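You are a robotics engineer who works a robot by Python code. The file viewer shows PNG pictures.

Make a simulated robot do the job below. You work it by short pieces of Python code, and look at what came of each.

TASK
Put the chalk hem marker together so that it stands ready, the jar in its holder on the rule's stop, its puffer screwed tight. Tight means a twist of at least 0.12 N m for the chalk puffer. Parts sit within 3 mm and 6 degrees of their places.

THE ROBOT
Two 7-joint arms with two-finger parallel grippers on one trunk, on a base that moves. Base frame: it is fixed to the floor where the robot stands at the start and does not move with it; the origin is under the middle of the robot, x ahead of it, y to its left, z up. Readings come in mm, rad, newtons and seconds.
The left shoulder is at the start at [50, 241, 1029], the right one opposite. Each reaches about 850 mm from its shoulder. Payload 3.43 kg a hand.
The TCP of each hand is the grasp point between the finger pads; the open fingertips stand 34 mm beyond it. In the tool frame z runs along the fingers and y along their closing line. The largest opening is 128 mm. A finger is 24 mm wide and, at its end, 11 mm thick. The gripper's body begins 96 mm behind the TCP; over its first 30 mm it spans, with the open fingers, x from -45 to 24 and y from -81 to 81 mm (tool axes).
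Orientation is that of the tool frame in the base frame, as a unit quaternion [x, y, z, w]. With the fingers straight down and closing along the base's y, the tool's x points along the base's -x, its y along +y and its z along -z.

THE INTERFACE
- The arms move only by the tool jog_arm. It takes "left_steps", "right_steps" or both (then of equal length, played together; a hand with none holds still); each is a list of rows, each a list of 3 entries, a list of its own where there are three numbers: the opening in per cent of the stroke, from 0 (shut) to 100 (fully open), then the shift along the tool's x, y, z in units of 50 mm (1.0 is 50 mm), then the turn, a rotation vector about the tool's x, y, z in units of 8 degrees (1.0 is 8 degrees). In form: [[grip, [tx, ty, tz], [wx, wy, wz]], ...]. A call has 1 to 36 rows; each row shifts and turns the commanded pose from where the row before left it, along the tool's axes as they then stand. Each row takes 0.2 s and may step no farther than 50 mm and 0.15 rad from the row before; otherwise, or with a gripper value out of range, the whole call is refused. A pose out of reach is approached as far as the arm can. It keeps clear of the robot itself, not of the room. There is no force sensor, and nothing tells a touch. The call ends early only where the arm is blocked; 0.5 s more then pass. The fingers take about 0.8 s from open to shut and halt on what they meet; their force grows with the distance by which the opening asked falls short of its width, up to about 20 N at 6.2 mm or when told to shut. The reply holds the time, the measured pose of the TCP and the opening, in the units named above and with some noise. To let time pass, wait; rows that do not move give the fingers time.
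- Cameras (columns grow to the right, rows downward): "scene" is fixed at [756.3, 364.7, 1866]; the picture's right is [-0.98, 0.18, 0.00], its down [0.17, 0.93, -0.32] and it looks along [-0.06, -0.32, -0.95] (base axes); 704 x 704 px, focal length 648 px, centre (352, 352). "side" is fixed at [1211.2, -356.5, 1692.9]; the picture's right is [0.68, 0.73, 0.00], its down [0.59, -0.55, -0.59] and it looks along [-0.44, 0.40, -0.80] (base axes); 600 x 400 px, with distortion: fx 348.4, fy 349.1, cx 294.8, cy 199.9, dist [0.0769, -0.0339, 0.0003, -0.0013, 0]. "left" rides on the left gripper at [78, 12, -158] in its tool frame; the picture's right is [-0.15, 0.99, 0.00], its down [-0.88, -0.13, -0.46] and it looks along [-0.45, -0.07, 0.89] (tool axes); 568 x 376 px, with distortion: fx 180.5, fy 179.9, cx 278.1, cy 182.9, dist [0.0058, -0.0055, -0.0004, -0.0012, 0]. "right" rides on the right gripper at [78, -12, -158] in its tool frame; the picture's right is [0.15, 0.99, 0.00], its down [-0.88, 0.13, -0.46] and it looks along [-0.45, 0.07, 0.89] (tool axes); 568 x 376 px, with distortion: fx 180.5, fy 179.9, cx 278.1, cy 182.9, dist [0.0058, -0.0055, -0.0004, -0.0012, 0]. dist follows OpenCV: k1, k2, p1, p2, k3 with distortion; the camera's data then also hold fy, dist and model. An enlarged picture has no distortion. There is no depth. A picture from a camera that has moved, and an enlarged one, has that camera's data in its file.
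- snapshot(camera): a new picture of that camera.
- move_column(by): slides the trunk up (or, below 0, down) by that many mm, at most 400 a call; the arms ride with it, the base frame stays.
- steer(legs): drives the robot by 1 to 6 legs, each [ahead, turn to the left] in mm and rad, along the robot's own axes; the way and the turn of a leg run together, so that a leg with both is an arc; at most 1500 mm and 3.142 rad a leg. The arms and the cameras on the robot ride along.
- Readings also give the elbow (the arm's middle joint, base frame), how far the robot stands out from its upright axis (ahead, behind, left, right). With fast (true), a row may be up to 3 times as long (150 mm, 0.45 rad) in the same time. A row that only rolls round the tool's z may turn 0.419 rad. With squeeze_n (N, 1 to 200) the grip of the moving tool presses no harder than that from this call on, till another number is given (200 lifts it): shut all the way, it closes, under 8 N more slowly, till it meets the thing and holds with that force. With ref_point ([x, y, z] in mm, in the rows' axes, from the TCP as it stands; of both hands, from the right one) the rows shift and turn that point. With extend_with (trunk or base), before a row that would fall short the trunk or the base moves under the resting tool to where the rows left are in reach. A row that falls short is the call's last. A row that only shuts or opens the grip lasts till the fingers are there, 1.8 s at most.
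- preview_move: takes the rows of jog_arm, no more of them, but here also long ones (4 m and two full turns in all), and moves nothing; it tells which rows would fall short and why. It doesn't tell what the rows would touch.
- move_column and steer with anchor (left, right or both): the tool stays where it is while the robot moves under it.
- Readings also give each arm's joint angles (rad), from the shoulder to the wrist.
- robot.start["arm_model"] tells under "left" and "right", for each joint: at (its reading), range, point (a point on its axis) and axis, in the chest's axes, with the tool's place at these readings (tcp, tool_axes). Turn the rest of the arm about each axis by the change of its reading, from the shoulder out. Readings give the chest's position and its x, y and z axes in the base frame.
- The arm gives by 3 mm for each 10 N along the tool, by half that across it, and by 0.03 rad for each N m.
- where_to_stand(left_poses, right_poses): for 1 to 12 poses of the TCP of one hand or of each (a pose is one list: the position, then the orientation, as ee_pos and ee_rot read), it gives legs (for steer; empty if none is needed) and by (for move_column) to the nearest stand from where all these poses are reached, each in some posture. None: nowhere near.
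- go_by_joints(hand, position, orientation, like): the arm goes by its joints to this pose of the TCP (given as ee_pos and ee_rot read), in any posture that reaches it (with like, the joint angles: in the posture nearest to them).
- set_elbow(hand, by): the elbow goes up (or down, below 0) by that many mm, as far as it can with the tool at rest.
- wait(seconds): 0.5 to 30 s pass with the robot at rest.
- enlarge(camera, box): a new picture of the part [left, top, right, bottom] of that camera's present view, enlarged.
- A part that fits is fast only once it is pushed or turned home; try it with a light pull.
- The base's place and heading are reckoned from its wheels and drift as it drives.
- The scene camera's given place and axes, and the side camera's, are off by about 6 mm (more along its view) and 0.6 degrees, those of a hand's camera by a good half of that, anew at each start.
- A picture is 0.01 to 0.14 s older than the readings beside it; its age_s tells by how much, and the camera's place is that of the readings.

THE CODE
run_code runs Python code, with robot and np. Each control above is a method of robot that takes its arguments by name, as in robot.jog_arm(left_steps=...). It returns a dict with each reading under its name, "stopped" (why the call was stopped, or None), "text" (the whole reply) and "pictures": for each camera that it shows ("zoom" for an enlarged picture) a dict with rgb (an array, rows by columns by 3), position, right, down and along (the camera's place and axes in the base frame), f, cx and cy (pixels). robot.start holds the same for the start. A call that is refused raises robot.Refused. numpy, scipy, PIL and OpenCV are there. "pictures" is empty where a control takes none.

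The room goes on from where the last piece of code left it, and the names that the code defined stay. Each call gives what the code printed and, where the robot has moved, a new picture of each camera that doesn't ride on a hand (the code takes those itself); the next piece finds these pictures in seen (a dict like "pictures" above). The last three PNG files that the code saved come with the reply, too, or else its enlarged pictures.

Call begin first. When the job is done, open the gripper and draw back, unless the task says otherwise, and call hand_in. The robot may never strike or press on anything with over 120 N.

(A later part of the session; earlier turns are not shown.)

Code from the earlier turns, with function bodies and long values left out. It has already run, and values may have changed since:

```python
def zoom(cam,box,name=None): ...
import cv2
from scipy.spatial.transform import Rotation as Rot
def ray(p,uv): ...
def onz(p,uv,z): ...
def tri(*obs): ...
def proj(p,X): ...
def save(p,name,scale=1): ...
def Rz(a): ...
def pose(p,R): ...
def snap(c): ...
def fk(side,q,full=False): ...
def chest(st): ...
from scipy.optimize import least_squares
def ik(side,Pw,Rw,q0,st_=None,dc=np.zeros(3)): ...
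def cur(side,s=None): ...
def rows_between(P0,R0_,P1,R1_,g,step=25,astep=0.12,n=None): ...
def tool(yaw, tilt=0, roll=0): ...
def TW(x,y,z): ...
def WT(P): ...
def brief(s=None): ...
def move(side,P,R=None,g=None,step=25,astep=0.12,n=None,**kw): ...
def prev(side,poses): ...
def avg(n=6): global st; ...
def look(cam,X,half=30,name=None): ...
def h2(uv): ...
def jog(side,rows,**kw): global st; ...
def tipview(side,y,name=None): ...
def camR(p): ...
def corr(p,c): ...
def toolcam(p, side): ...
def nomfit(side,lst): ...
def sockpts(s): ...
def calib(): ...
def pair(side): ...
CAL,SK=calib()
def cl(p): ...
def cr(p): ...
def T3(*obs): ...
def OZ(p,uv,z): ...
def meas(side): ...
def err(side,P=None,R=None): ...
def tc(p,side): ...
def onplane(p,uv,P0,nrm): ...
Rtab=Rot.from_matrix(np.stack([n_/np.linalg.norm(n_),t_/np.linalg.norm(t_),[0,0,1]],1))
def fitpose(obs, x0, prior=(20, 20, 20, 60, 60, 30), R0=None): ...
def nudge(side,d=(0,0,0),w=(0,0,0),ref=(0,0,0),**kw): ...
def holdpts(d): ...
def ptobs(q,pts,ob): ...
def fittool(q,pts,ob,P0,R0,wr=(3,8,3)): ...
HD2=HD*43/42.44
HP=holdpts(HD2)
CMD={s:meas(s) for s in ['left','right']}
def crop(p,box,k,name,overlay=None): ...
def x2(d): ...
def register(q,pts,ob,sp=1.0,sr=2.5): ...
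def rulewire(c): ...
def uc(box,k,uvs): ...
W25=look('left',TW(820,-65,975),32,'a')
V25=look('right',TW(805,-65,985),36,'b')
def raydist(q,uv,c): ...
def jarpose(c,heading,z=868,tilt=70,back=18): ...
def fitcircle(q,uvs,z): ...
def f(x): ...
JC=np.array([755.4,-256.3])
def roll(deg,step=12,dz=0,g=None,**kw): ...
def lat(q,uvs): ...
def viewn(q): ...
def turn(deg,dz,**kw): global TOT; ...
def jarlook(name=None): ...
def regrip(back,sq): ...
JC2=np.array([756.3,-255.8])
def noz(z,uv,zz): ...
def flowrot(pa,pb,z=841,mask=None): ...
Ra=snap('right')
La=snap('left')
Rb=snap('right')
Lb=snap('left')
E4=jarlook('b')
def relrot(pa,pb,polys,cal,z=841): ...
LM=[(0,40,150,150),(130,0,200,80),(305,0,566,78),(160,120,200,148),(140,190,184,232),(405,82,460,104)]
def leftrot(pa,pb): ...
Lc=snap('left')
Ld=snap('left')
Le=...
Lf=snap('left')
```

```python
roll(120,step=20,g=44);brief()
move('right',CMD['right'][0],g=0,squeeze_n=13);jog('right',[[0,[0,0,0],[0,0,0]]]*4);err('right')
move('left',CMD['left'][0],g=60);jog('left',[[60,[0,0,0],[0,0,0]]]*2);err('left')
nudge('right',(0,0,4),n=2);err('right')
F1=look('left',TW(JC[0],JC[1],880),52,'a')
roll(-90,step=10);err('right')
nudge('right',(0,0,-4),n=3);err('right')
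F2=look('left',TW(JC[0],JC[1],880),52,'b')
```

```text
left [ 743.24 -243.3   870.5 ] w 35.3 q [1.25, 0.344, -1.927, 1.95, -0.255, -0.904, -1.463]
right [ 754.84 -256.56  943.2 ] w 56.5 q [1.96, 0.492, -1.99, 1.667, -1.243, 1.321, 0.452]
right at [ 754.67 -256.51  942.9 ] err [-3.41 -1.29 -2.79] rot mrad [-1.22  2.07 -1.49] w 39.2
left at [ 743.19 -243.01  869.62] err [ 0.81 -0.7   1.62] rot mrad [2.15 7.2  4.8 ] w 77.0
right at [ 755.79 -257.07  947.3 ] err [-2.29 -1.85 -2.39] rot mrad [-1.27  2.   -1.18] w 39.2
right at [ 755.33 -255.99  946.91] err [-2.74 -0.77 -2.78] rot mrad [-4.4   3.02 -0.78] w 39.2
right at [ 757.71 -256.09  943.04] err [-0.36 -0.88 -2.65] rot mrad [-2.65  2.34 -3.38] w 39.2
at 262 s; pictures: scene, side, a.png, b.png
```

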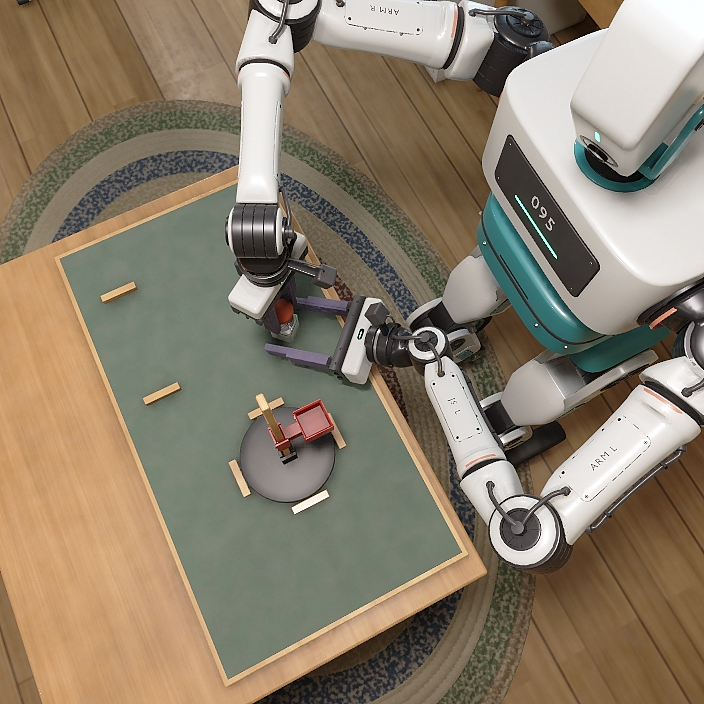

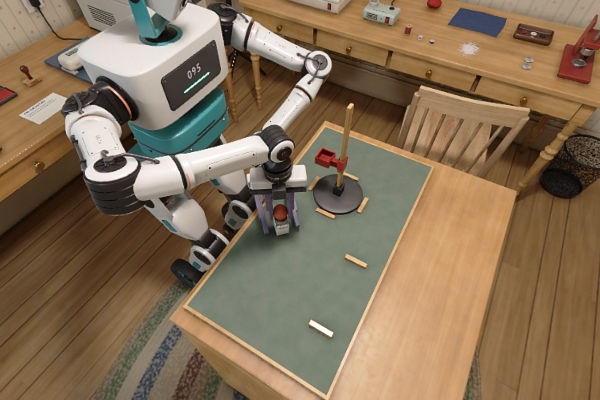

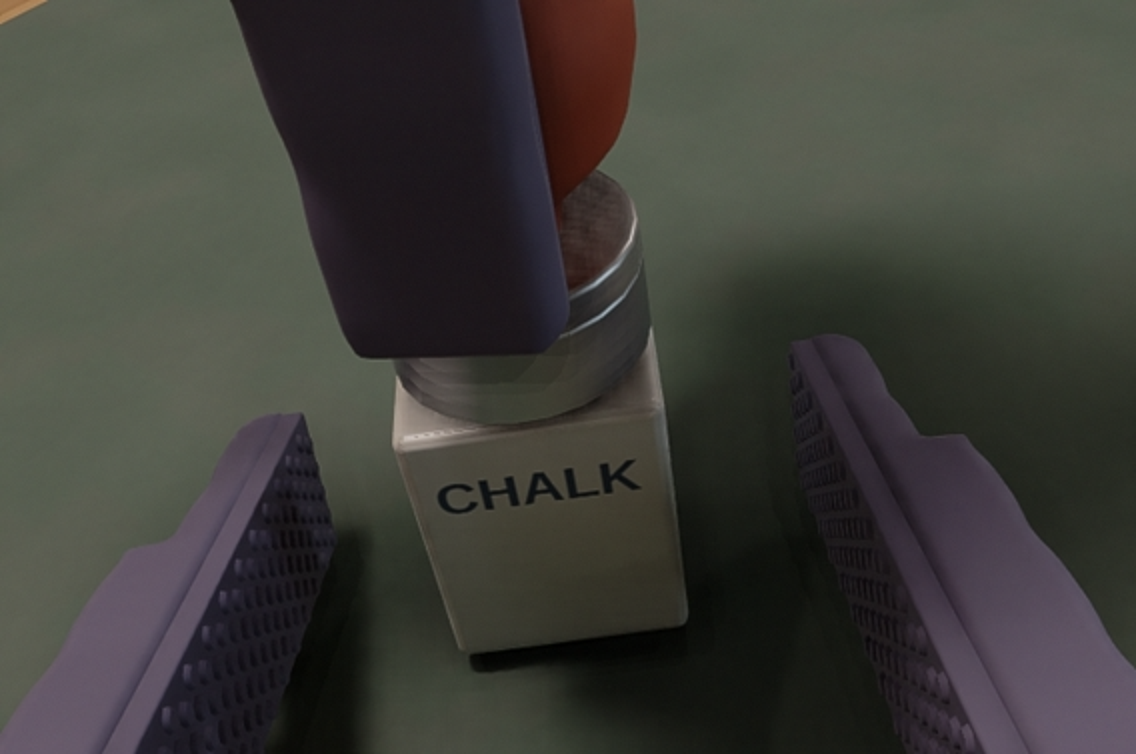

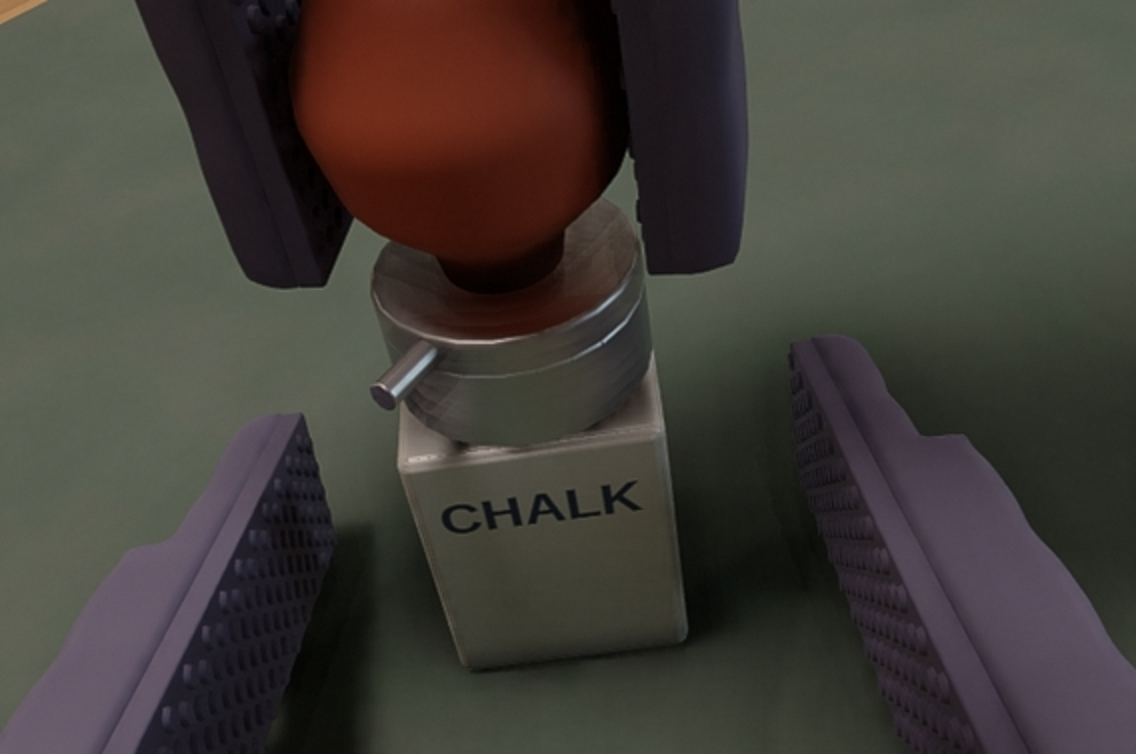

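```python
nudge('right',(0,0,-0.7),n=1)
move('right',CMD['right'][0],g=50);jog('right',[[50,[0,0,0],[0,0,0]]]*2)
nudge('right',(0,0,85),step=15)
move('right',TW(840,-370,1050),tool(-90,-20));brief()
F3=look('left',TW(JC[0],JC[1],885),52,'a')
Pk,Rk=jarpose(JC2,-45,841+46.5,75,19)
prev('left',[(Pk,Rk),(Pk+[0,0,40],Rk),jarpose((720,-200),-30,1010,75,19),jarpose((735,-65),0,1045,75,19),jarpose((786,-65),0,1045,75,19),jarpose((786,-65),0,1012,75,19),jarpose((720,-65),0,1030,75,19)])
```

```text
left [ 743.37 -243.55  870.5 ] w 77.0 q [1.248, 0.344, -1.929, 1.946, -0.258, -0.902, -1.463]
right [ 838.07 -371.76 1048.7 ] w 64.3 q [1.89, 0.733, -1.716, 1.199, -1.066, 1.559, -1.086]
11 every row is in reach
at 268 s; pictures: scene, side, a.png
```

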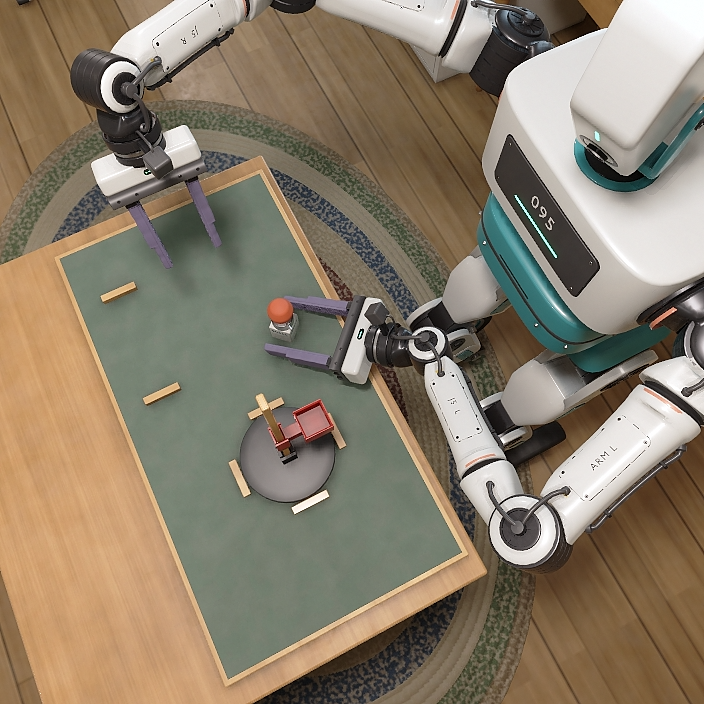

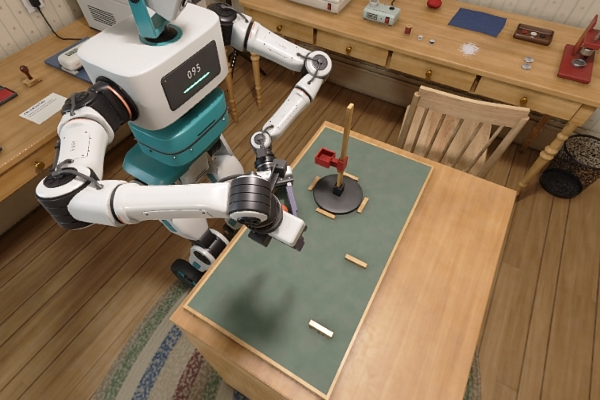

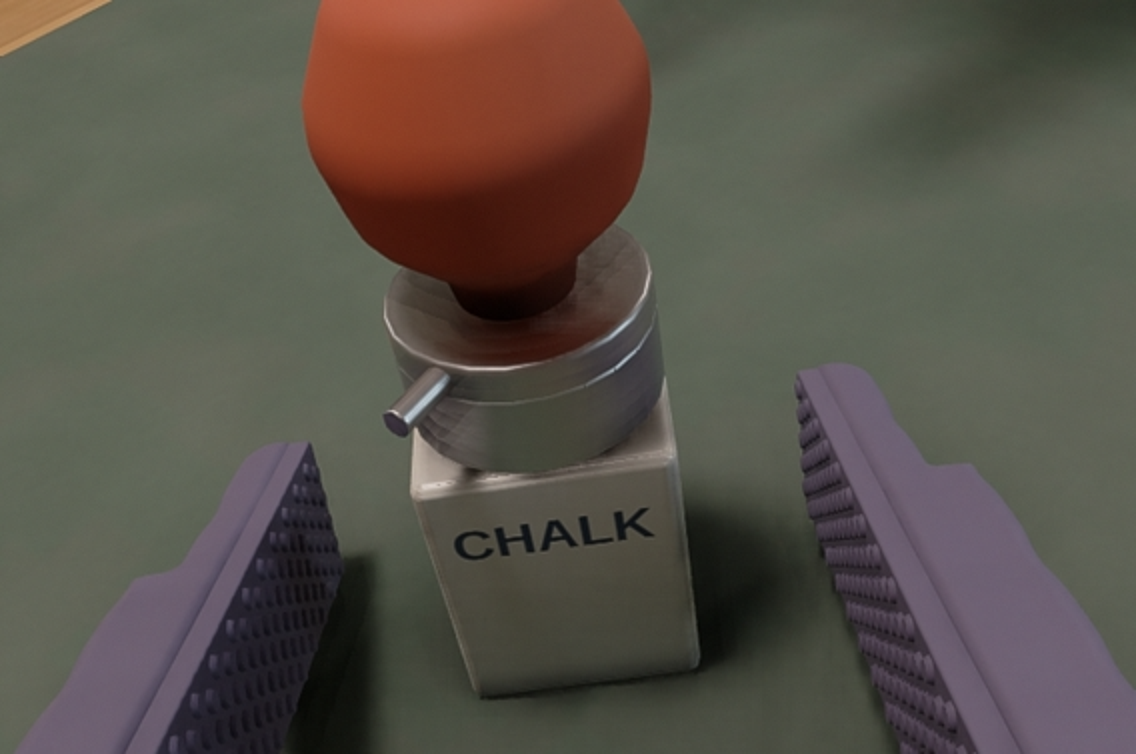

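```python
q=cl(F3)
tp=np.array([OZ(q,uv,884.8) for uv in [(411,497),(679,459)]]);bt=np.array([OZ(q,uv,841.5) for uv in [(478,698),(700,668)]]);print(tp,bt,np.linalg.norm(tp[0]-tp[1]),np.linalg.norm(bt[0]-bt[1]))
u=(tp[0]-tp[1]+bt[0]-bt[1])[:2];jh=np.degrees(np.arctan2(u[1],u[0]))-90;hd=np.array([np.cos(np.radians(jh)),np.sin(np.radians(jh))])
jc=(tp.mean(0)+bt.mean(0))[:2]/2+17.7*hd;print(jh,jc)
CMD['left']=meas('left')
Pk,Rk=jarpose(jc,jh,841+47.5,75,19)
move('left',Pk,Rk,step=6,astep=0.03);err('left')
F4=look('left',TW(JC[0],JC[1],880),52,'a');DF4=look('side',TW(JC[0],JC[1],885),33,'b')
```

```text
[[ 756.23 -230.6   884.8 ]
 [ 731.04 -256.23  884.8 ]] [[ 755.19 -230.33  841.5 ]
 [ 730.71 -255.39  841.5 ]] 35.93313945657093 35.03454784941467
-44.41659047511648 [ 755.94 -255.53]
left at [ 741.84 -241.85  888.03] err [-0.63  0.41 -0.47] rot mrad [ 1.64 -3.98 -5.02] w 77.0
at 269 s; pictures: scene, side, a.png, b.png
```

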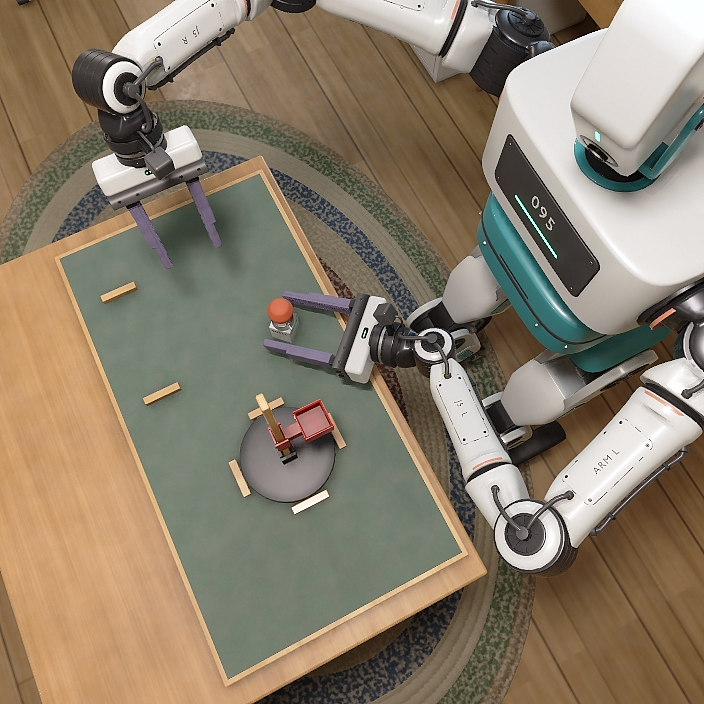

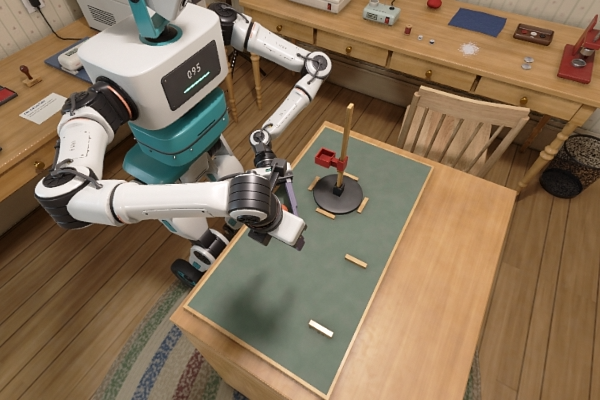

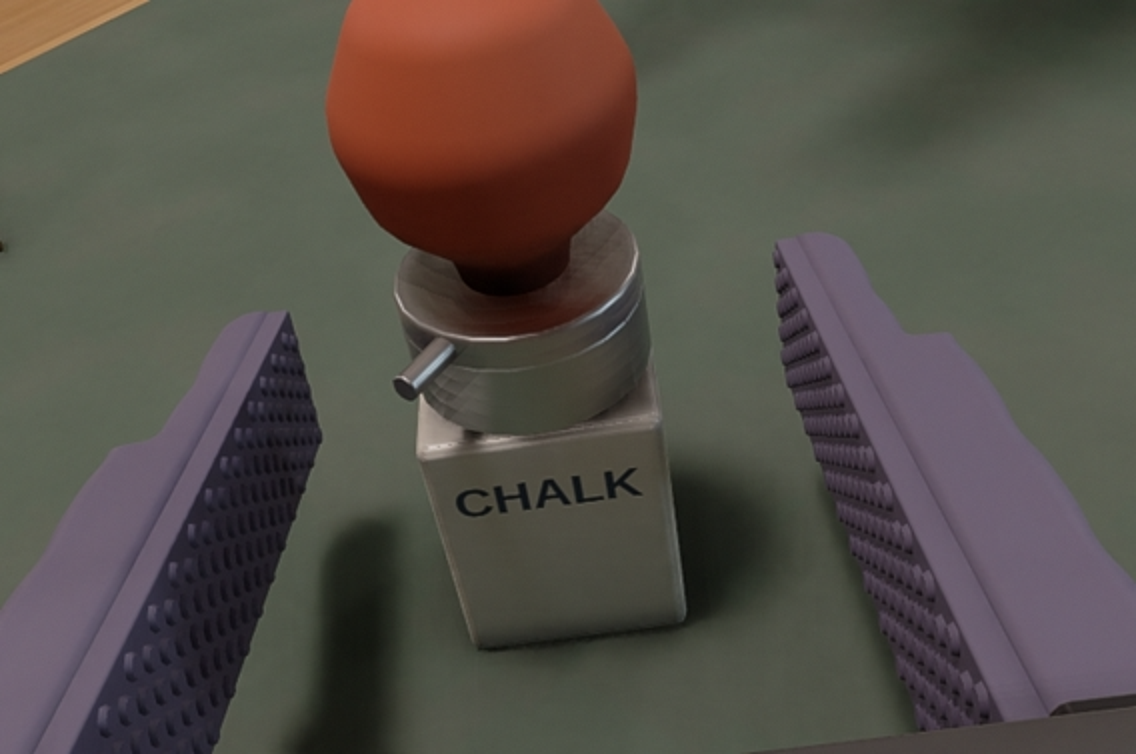

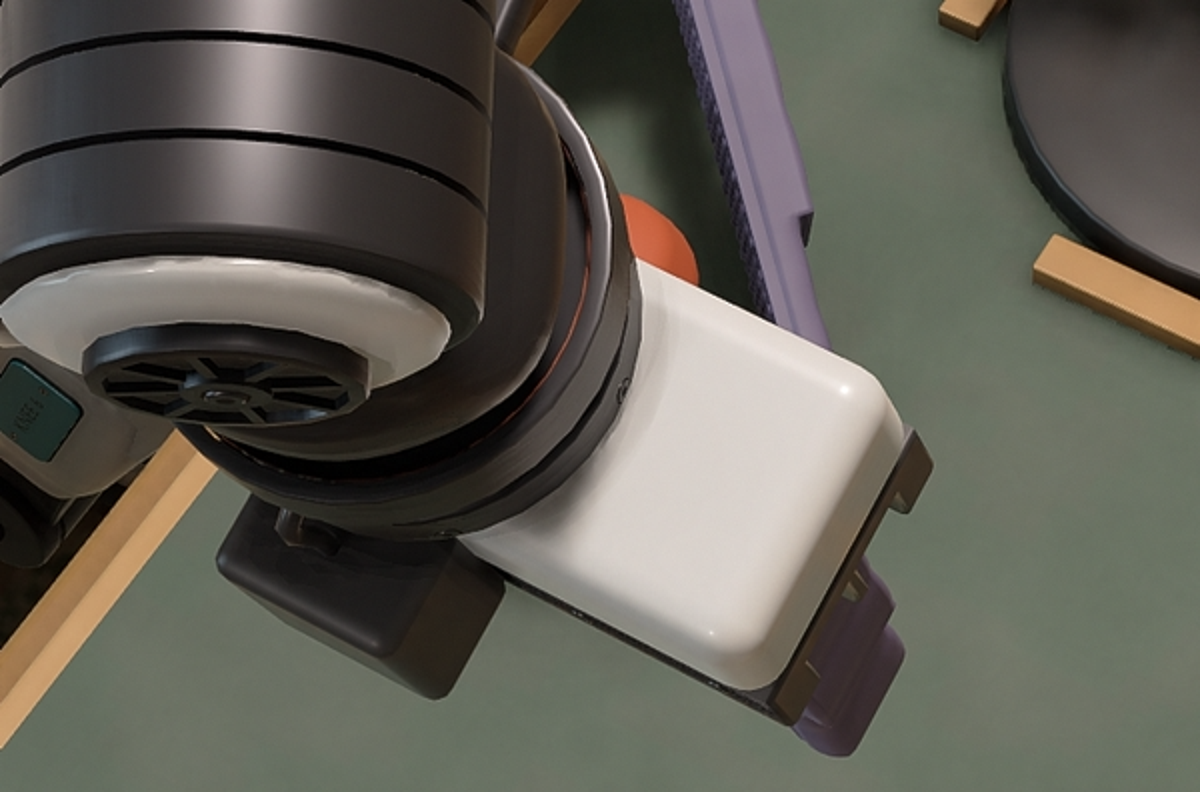

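```python
lt=np.array([-hd[1],hd[0]])
for p_,uv in [(F3,(396,423)),(F4,(404,388))]:
    for z in [898,900,902]:
        d=OZ(cl(p_),uv,z)[:2]-jc;print(z,'u %.1f lat %.1f r %.1f'%(d@hd,d@lt,np.linalg.norm(d)))
th=78
def fing(th,back,zt):
    s,c=np.sin(np.radians(th)),np.cos(np.radians(th))
    print('low corner u,z',-back+34*s-12*c,zt-34*c-12*s,'top edge at u=-24:',zt+12/s+(24-back)*c/s,'body',zt+96*c-45*s)
fing(78,27,44.8)
Pk,Rk=jarpose(jc,jh,841+44.8,78,27)
move('left',Pk+[0,0,0.5],Rk,step=4,astep=0.03);err('left')
move('right',TW(850,-350,960),tool(-90,-60),g=100);err('right')
V40=snap('right');save(V40,'b',2);V40a=look('right',TW(700,-200,865),40,'a')
```

```text
898 u -17.7 lat 16.8 r 24.4
900 u -20.2 lat 16.2 r 25.9
902 u -22.6 lat 15.6 r 27.5
898 u -17.7 lat 17.1 r 24.6
900 u -20.2 lat 16.5 r 26.1
902 u -22.7 lat 16.0 r 27.8
low corner u,z 3.7620781351362726 25.99323130339051 top edge at u=-24: 56.43041745337028 body 20.742880285483658
left at [ 736.18 -236.81  886.89] err [-0.57 -0.15  0.59] rot mrad [ 1.78 -1.27 -4.09] w 77.0
right at [ 849.36 -351.72  959.3 ] err [-0.76 -1.67 -0.7 ] rot mrad [-3.22 -4.62 -7.24] w 128.0
at 271 s; pictures: scene, side, b.png, a.png
```

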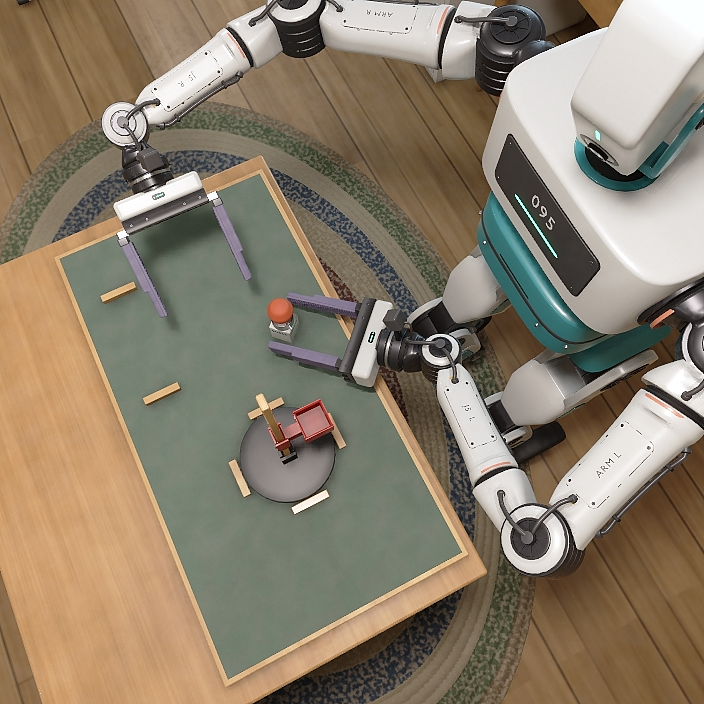

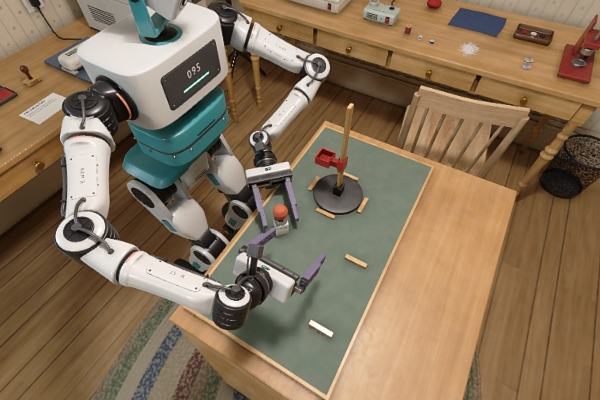

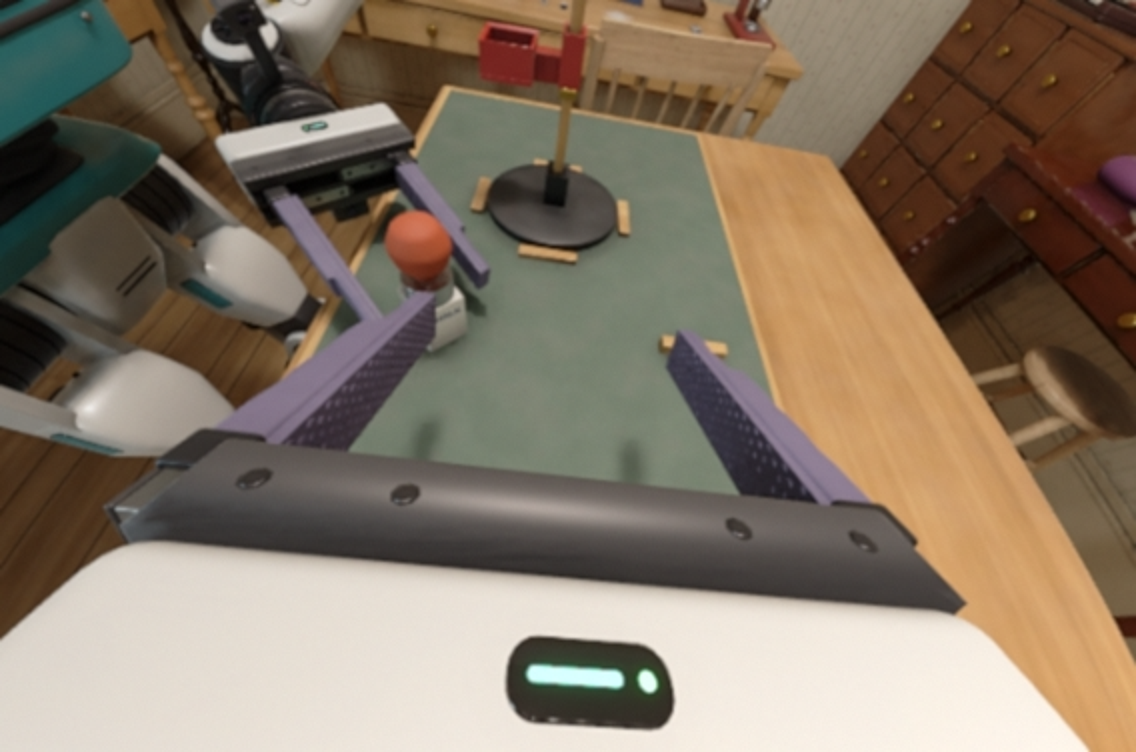

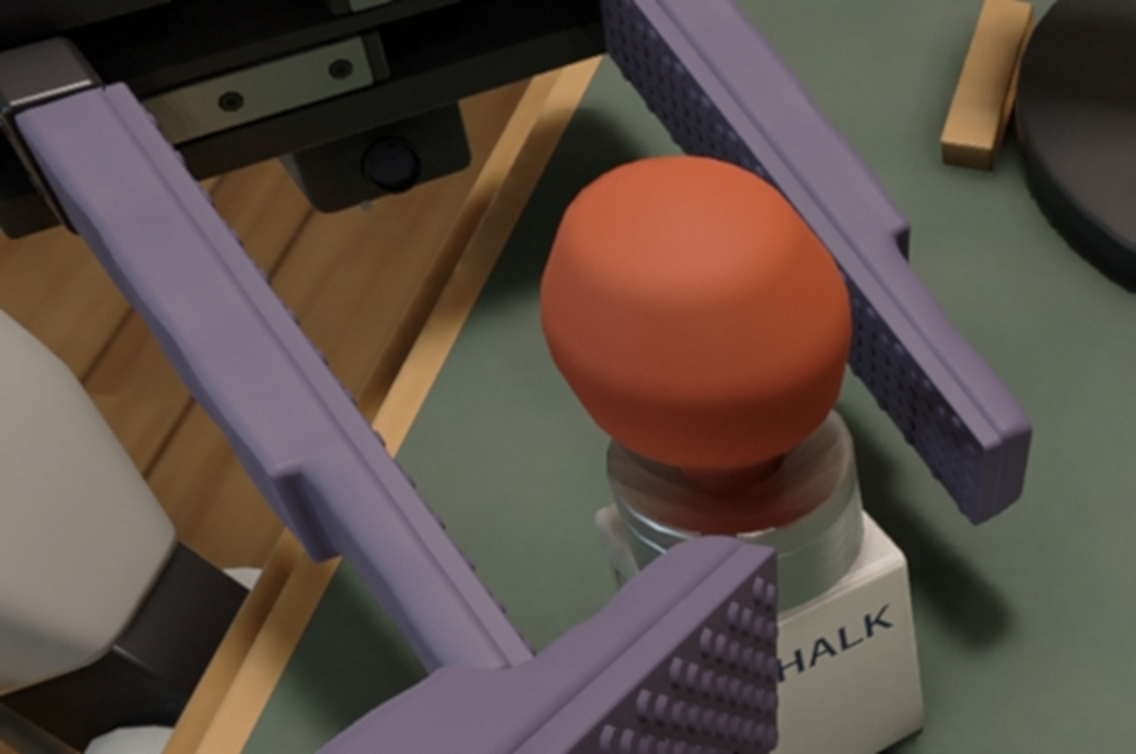

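```python
nudge('left',(0.3,0,-1.5),(0,0,4),n=1);err('left')
move('left',CMD['left'][0],g=32);jog('left',[[32,[0,0,0],[0,0,0]]]*2);err('left')
F5=look('left',TW(JC[0],JC[1],885),40,'a');SF5=look('scene',TW(JC[0],JC[1],895),58,'b')
```

```text
left at [ 737.41 -236.06  884.06] err [ 0.35  0.6  -0.74] rot mrad [-1.88 -8.65 -0.52] w 77.0
left at [ 737.27 -236.03  884.13] err [ 0.22  0.63 -0.67] rot mrad [-1.95 -8.8  -0.61] w 41.4
at 273 s; pictures: scene, side, a.png, b.png
```

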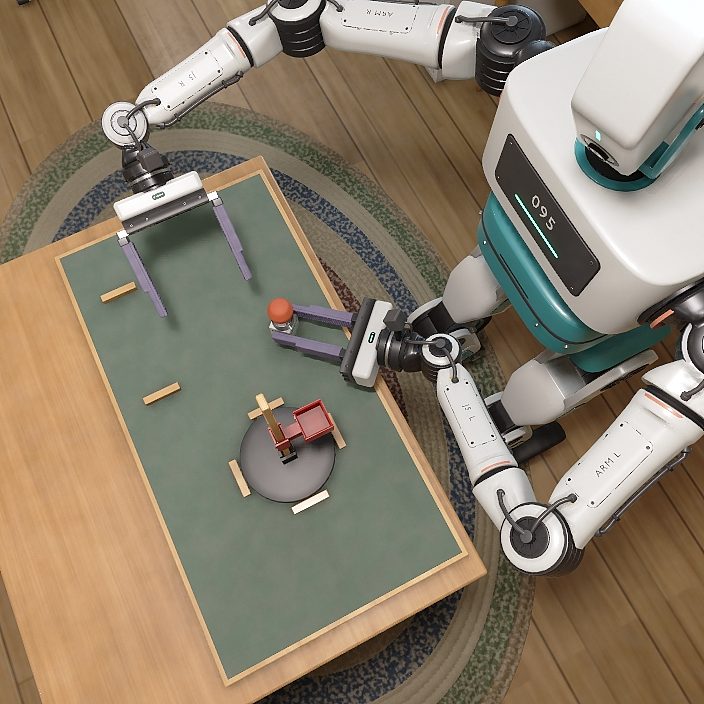

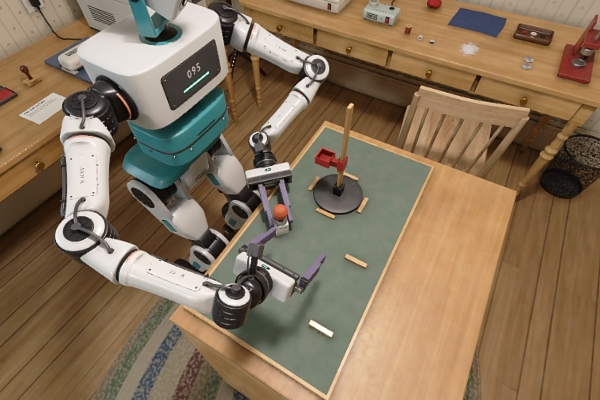

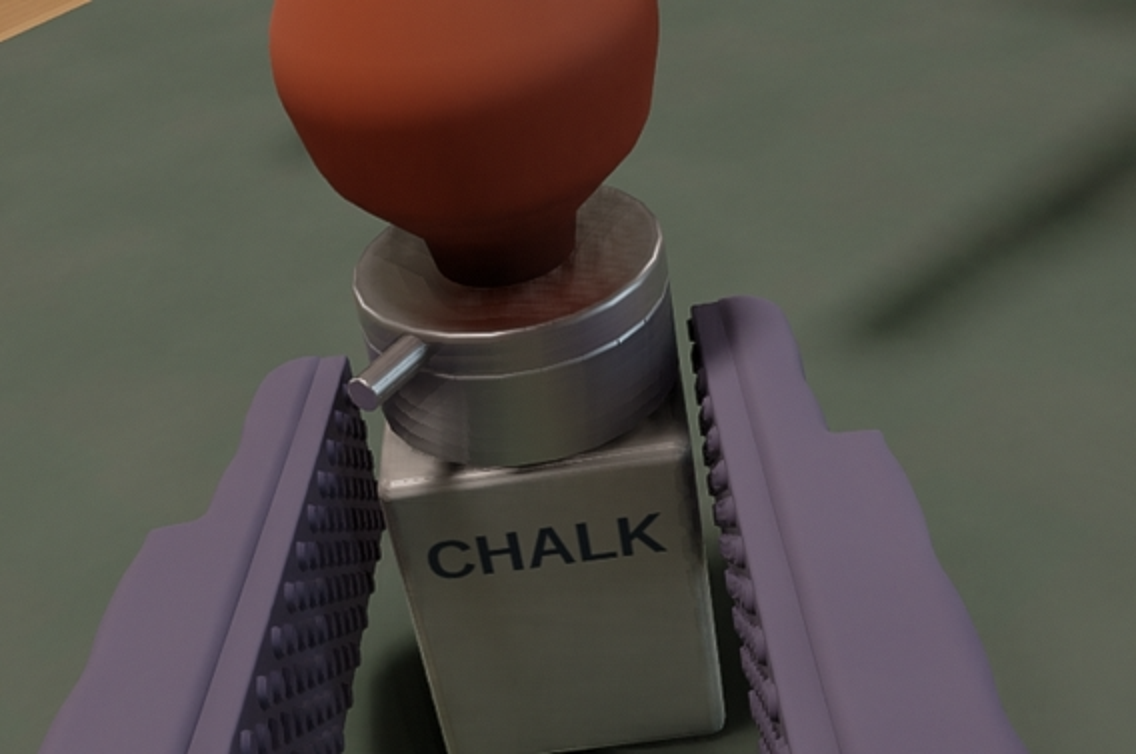

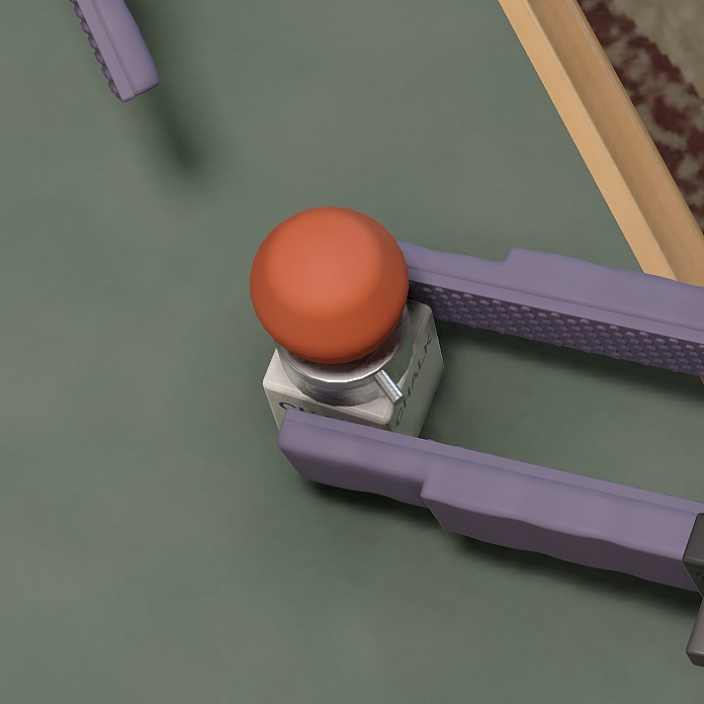

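```python
nudge('left',(0,0,1.0),(1,5,0),n=1);err('left')
F5b=look('left',TW(JC[0],JC[1],885),44,'a')
move('left',CMD['left'][0],g=0);G5=err('left')
F6=look('left',TW(JC[0],JC[1],885),44,'b')
nudge('left',(0,0,30),step=8);err('left')
P,R=cur('left');F7=look('left',P+R.apply([0,0,27])+[0,0,3],44,'c')
```

```text
left at [ 735.8  -234.93  886.42] err [-1.25  1.73  0.62] rot mrad [ 2.89 -5.13 -0.05] w 41.4
left at [ 736.09 -234.81  886.48] err [-0.96  1.85  0.68] rot mrad [-4.77 -3.32 -2.76] w 35.4
left at [ 737.05 -236.64  914.57] err [-0.    0.02 -1.23] rot mrad [-2.35 -0.95 -0.95] w 35.4
at 276 s; pictures: scene, side, a.png, b.png, c.png
```

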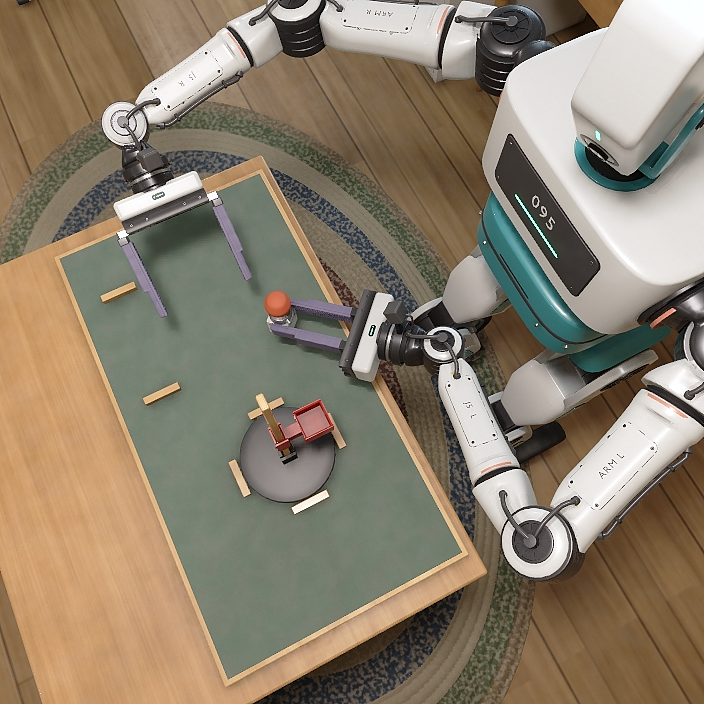

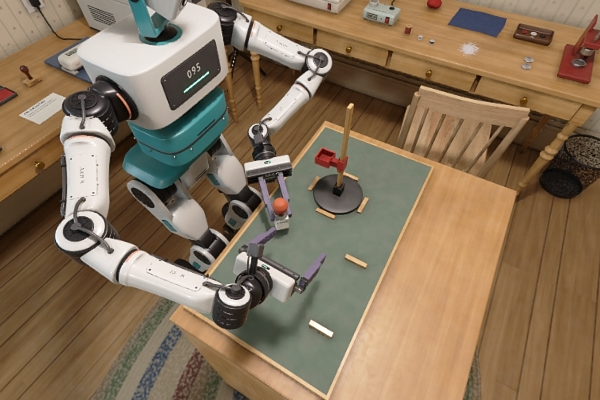

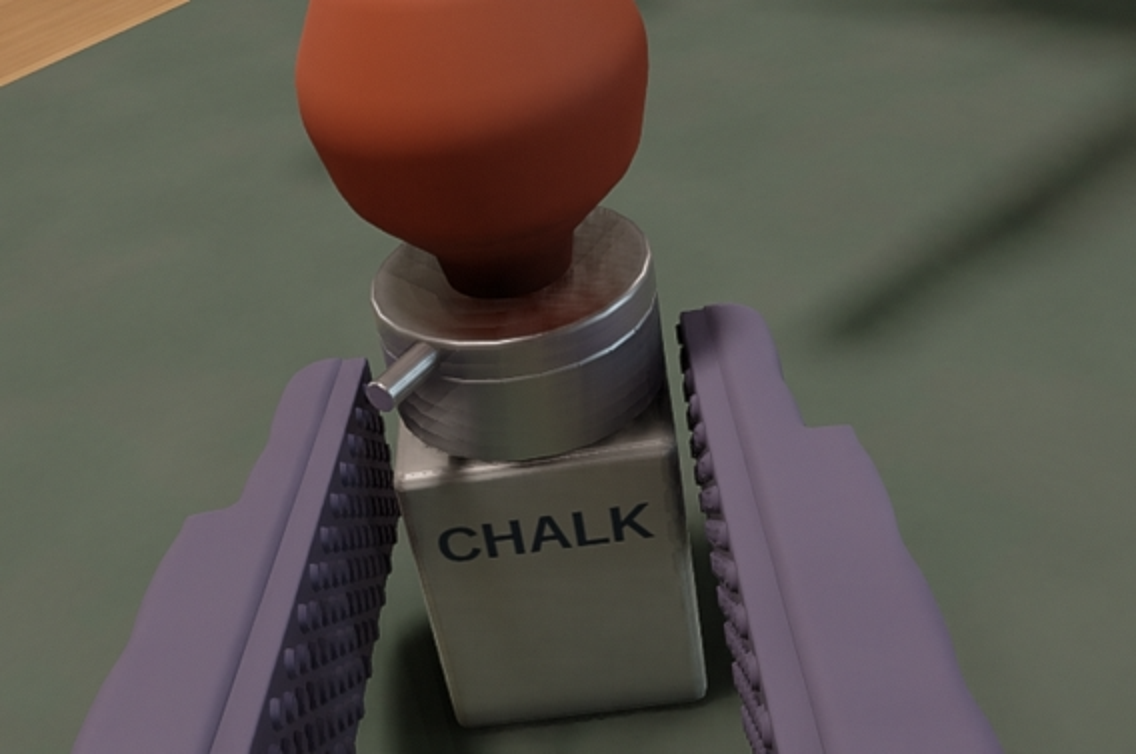

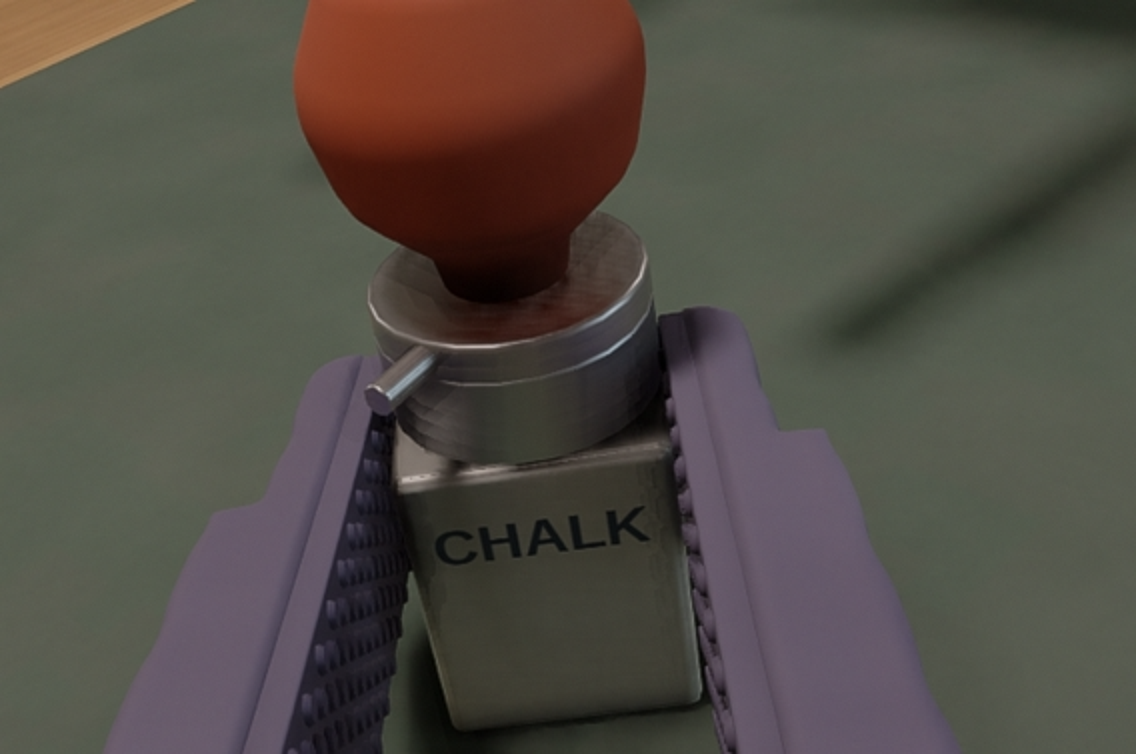

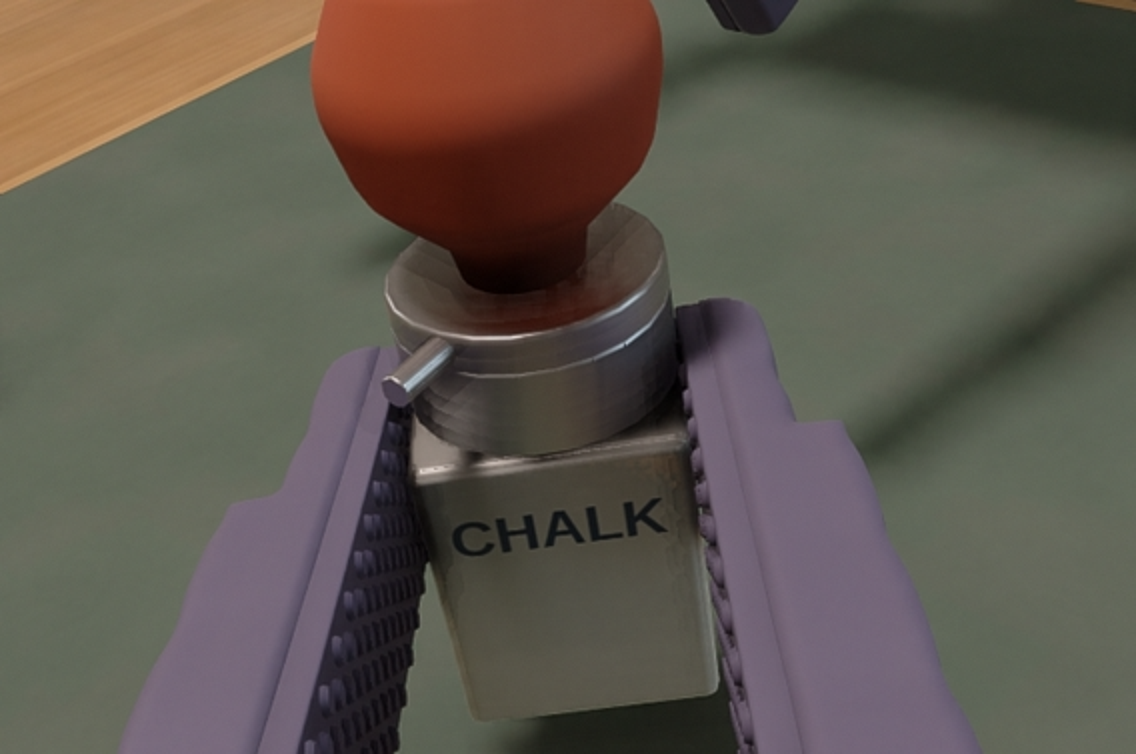

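```python
def track(pa,pb,uvs,init,win=15):
    a=cv2.cvtColor(pa['rgb'],cv2.COLOR_RGB2GRAY);b=cv2.cvtColor(pb['rgb'],cv2.COLOR_RGB2GRAY);out=[]
    for uv in uvs:
        u,v=np.round(h2(uv)).astype(int);h=win//2
        t=cv2.resize(a[v-h:v+h+1,u-h:u+h+1],None,fx=8,fy=8,interpolation=cv2.INTER_CUBIC)
        u2,v2=u+int(init[0]),v+int(init[1]);m=5
        s=cv2.resize(b[v2-h-m:v2+h+m+1,u2-h-m:u2+h+m+1],None,fx=8,fy=8,interpolation=cv2.INTER_CUBIC)
        r=cv2.matchTemplate(s,t,cv2.TM_CCOEFF_NORMED);_,mx,_,loc=cv2.minMaxLoc(r)
        out.append((int(init[0])+loc[0]/8-m,int(init[1])+loc[1]/8-m,mx))
    return np.array(out)
uvs=[(455,545),(500,540),(545,535),(590,528),(635,520),(384,394),(420,362),(420,478),(470,718),(695,692),(610,348),(455,282),(560,275)]
print(np.c_[uvs,track(F5b,F6,uvs,(-2,1))])
print({k:F5b[k] for k in ['cx','cy','f']},{k:F6[k] for k in ['cx','cy','f']})
```

```text
[[455.   545.    -1.88   1.75   0.99]
 [500.   540.    -1.75   1.75   0.99]
 [545.   535.    -1.75   1.75   0.99]
 [590.   528.    -1.88   1.62   0.99]
 [635.   520.    -1.88   1.75   0.99]
 [384.   394.    -1.12   1.5    0.94]
 [420.   362.    -1.5    1.88   0.99]
 [420.   478.    -0.75   1.62   0.99]
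 [470.   718.    -2.12   2.25   0.99]
 [695.   692.    -2.25   1.75   0.98]
 [610.   348.    -1.75   2.     1.  ]
 [455.   282.    -1.62   1.88   1.  ]
 [560.   275.    -1.     0.75   0.93]]
{'cx': 281.7, 'cy': 264.7, 'f': 770.6} {'cx': 281.7, 'cy': 264.7, 'f': 770.6}
at 276 s; pictures: none, as the robot has not moved
```

```python
xh=fitpose(ptobs(cr(V25),HP,dict(sLf=(498,12),sRf=(709,45),sLn=(484,115),sRn=(702,148),cLf=(405,286),cRf=(733,337),cLn=(361,570),cRn=(715,619),cLn0=(355,670),cRn0=(678,715)))
 +ptobs(cl(W25),HP,dict(sLn0=(587,303),sLf0=(712,289),sLn=(611,548),sLf=(738,535),cLf0=(435,310),cLn0=(139,343),cLf=(448,488),cRf=(490,516))),[839,-65,966,0,0,0],R0=Rz(-90))
Rcup=Rtab*Rot.from_rotvec(xh[3:]/1000);cupc=TW(*xh[:3])+(Rcup*Rz(-90)).apply([0,HD2[4],3]);print('cup floor centre',WT(cupc))
jT=G5[1].inv().apply(TW(*jc,841)-G5[0]);jT[1]=0;print(jT)
RjT=tool(180,-78).inv()*Rtab   # jar axes in the tool frame
Rpl=Rcup*RjT.inv()
Ppl=cupc-Rpl.apply(jT);print(WT(Ppl))
way=[(CMD['left'][0]+[0,0,40],CMD['left'][1]),jarpose((730,-200),-32,1020,78,27),jarpose((735,-110),-12,1060,78,27),(Ppl+Rcup.apply([-30,0,45]),Rpl),(Ppl+Rcup.apply([0,0,40]),Rpl)]
prev('left',way+[(Ppl,Rpl),(Ppl+Rpl.apply([0,0,-70]),Rpl)])
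```

```text
pose [839.3  -64.42 965.85   1.96 -22.85   4.55] sd [0.09 0.18 0.09 4.33 2.25 2.33] 
res [ 0.56  0.44 -0.41  0.47  0.36 -0.51 -0.61 -0.32 -0.36  0.93 -0.17 -0.29 -0.89  0.38  0.42  0.43 -0.06  1.65  0.39  0.85  1.13  0.21  1.41  0.19
  1.08  0.14  1.45  0.02 -0.93  0.38 -0.73  0.46  0.34  0.57  0.43 -0.03]
cup floor centre [787.03 -64.67 967.66]
[-38.56   0.    37.54]
[ 757.29  -64.87 1012.51]
10 left hand would fall short: row 10 (row 10: the arm would meet the robot's body; short by 9.0 mm and 0.0 rad; the last pose is in reach with the trunk moved by 50.0 mm; with extend_with the robot looks for a place from which the rows are in reach)
at 276 s; pictures: scene, side
```

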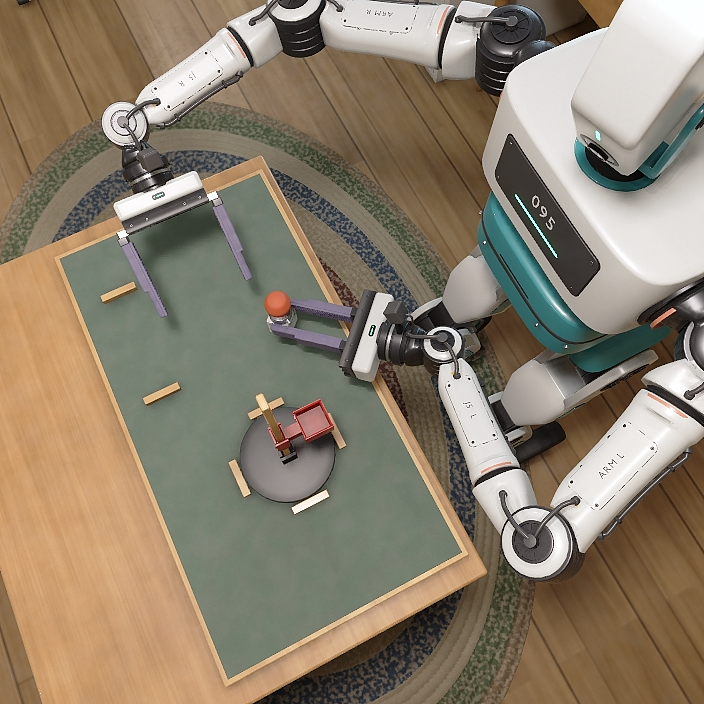

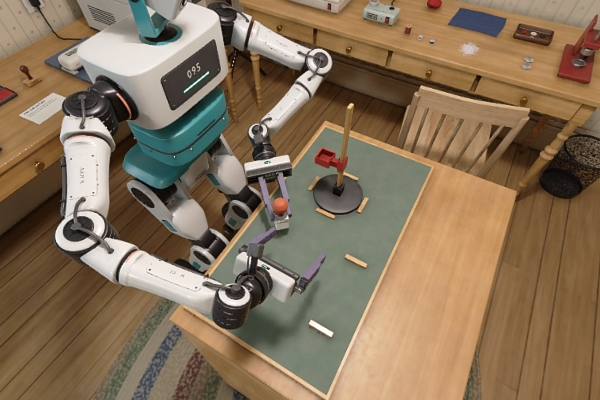

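```python
for P,R in way:
    ok=move('left',P,R,step=18,astep=0.06);err('left')
    if not ok: break
brief()
move('right',TW(810,-290,1010),tool(-90,-70),g=100)
move('right',TW(795,-200,990),tool(-90,-75));err('right');brief()
X=cupc+[0,0,28]
H1=look('left',X,40,'a');H1r=look('right',X,32,'b')
```

```text
left at [ 736.89 -236.68  955.3 ] err [-0.16 -0.02 -0.5 ] rot mrad [-3.58 -2.95 -1.34] w 35.4
left at [ 706.52 -183.75 1020.92] err [-0.68  1.97  0.92] rot mrad [-2.79  0.55 -2.53] w 35.4
left at [ 708.33 -104.1  1058.3 ] err [-0.36  0.3  -1.7 ] rot mrad [-1.78 -1.04  1.98] w 35.4
left at [ 726.14  -63.83 1055.42] err [-0.12  1.26 -1.39] rot mrad [-1.37 -4.08  2.24] w 35.4
left at [ 757.51  -64.39 1051.17] err [ 1.13  0.55 -1.33] rot mrad [-1.38 -4.07  1.85] w 35.4
left [ 757.81  -64.11 1052.  ] w 35.4 q [0.979, 0.393, -1.314, 2.37, -0.318, -1.885, -1.916]
right [ 847.09 -351.59  959.9 ] w 128.0 q [1.414, 0.843, -1.525, 1.033, -0.571, 1.344, -1.576]
right at [ 795.3  -201.71  988.44] err [ 0.19 -1.69 -1.56] rot mrad [-3.53 -2.26  2.74] w 128.0
left [ 758.09  -64.19 1052.3 ] w 35.4 q [0.972, 0.396, -1.323, 2.367, -0.326, -1.876, -1.909]
right [ 795.12 -201.44  988.9 ] w 128.0 q [1.253, 0.838, -1.422, 1.482, -0.454, 0.932, -1.51]
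at 284 s; pictures: scene, side, a.png, b.png
```

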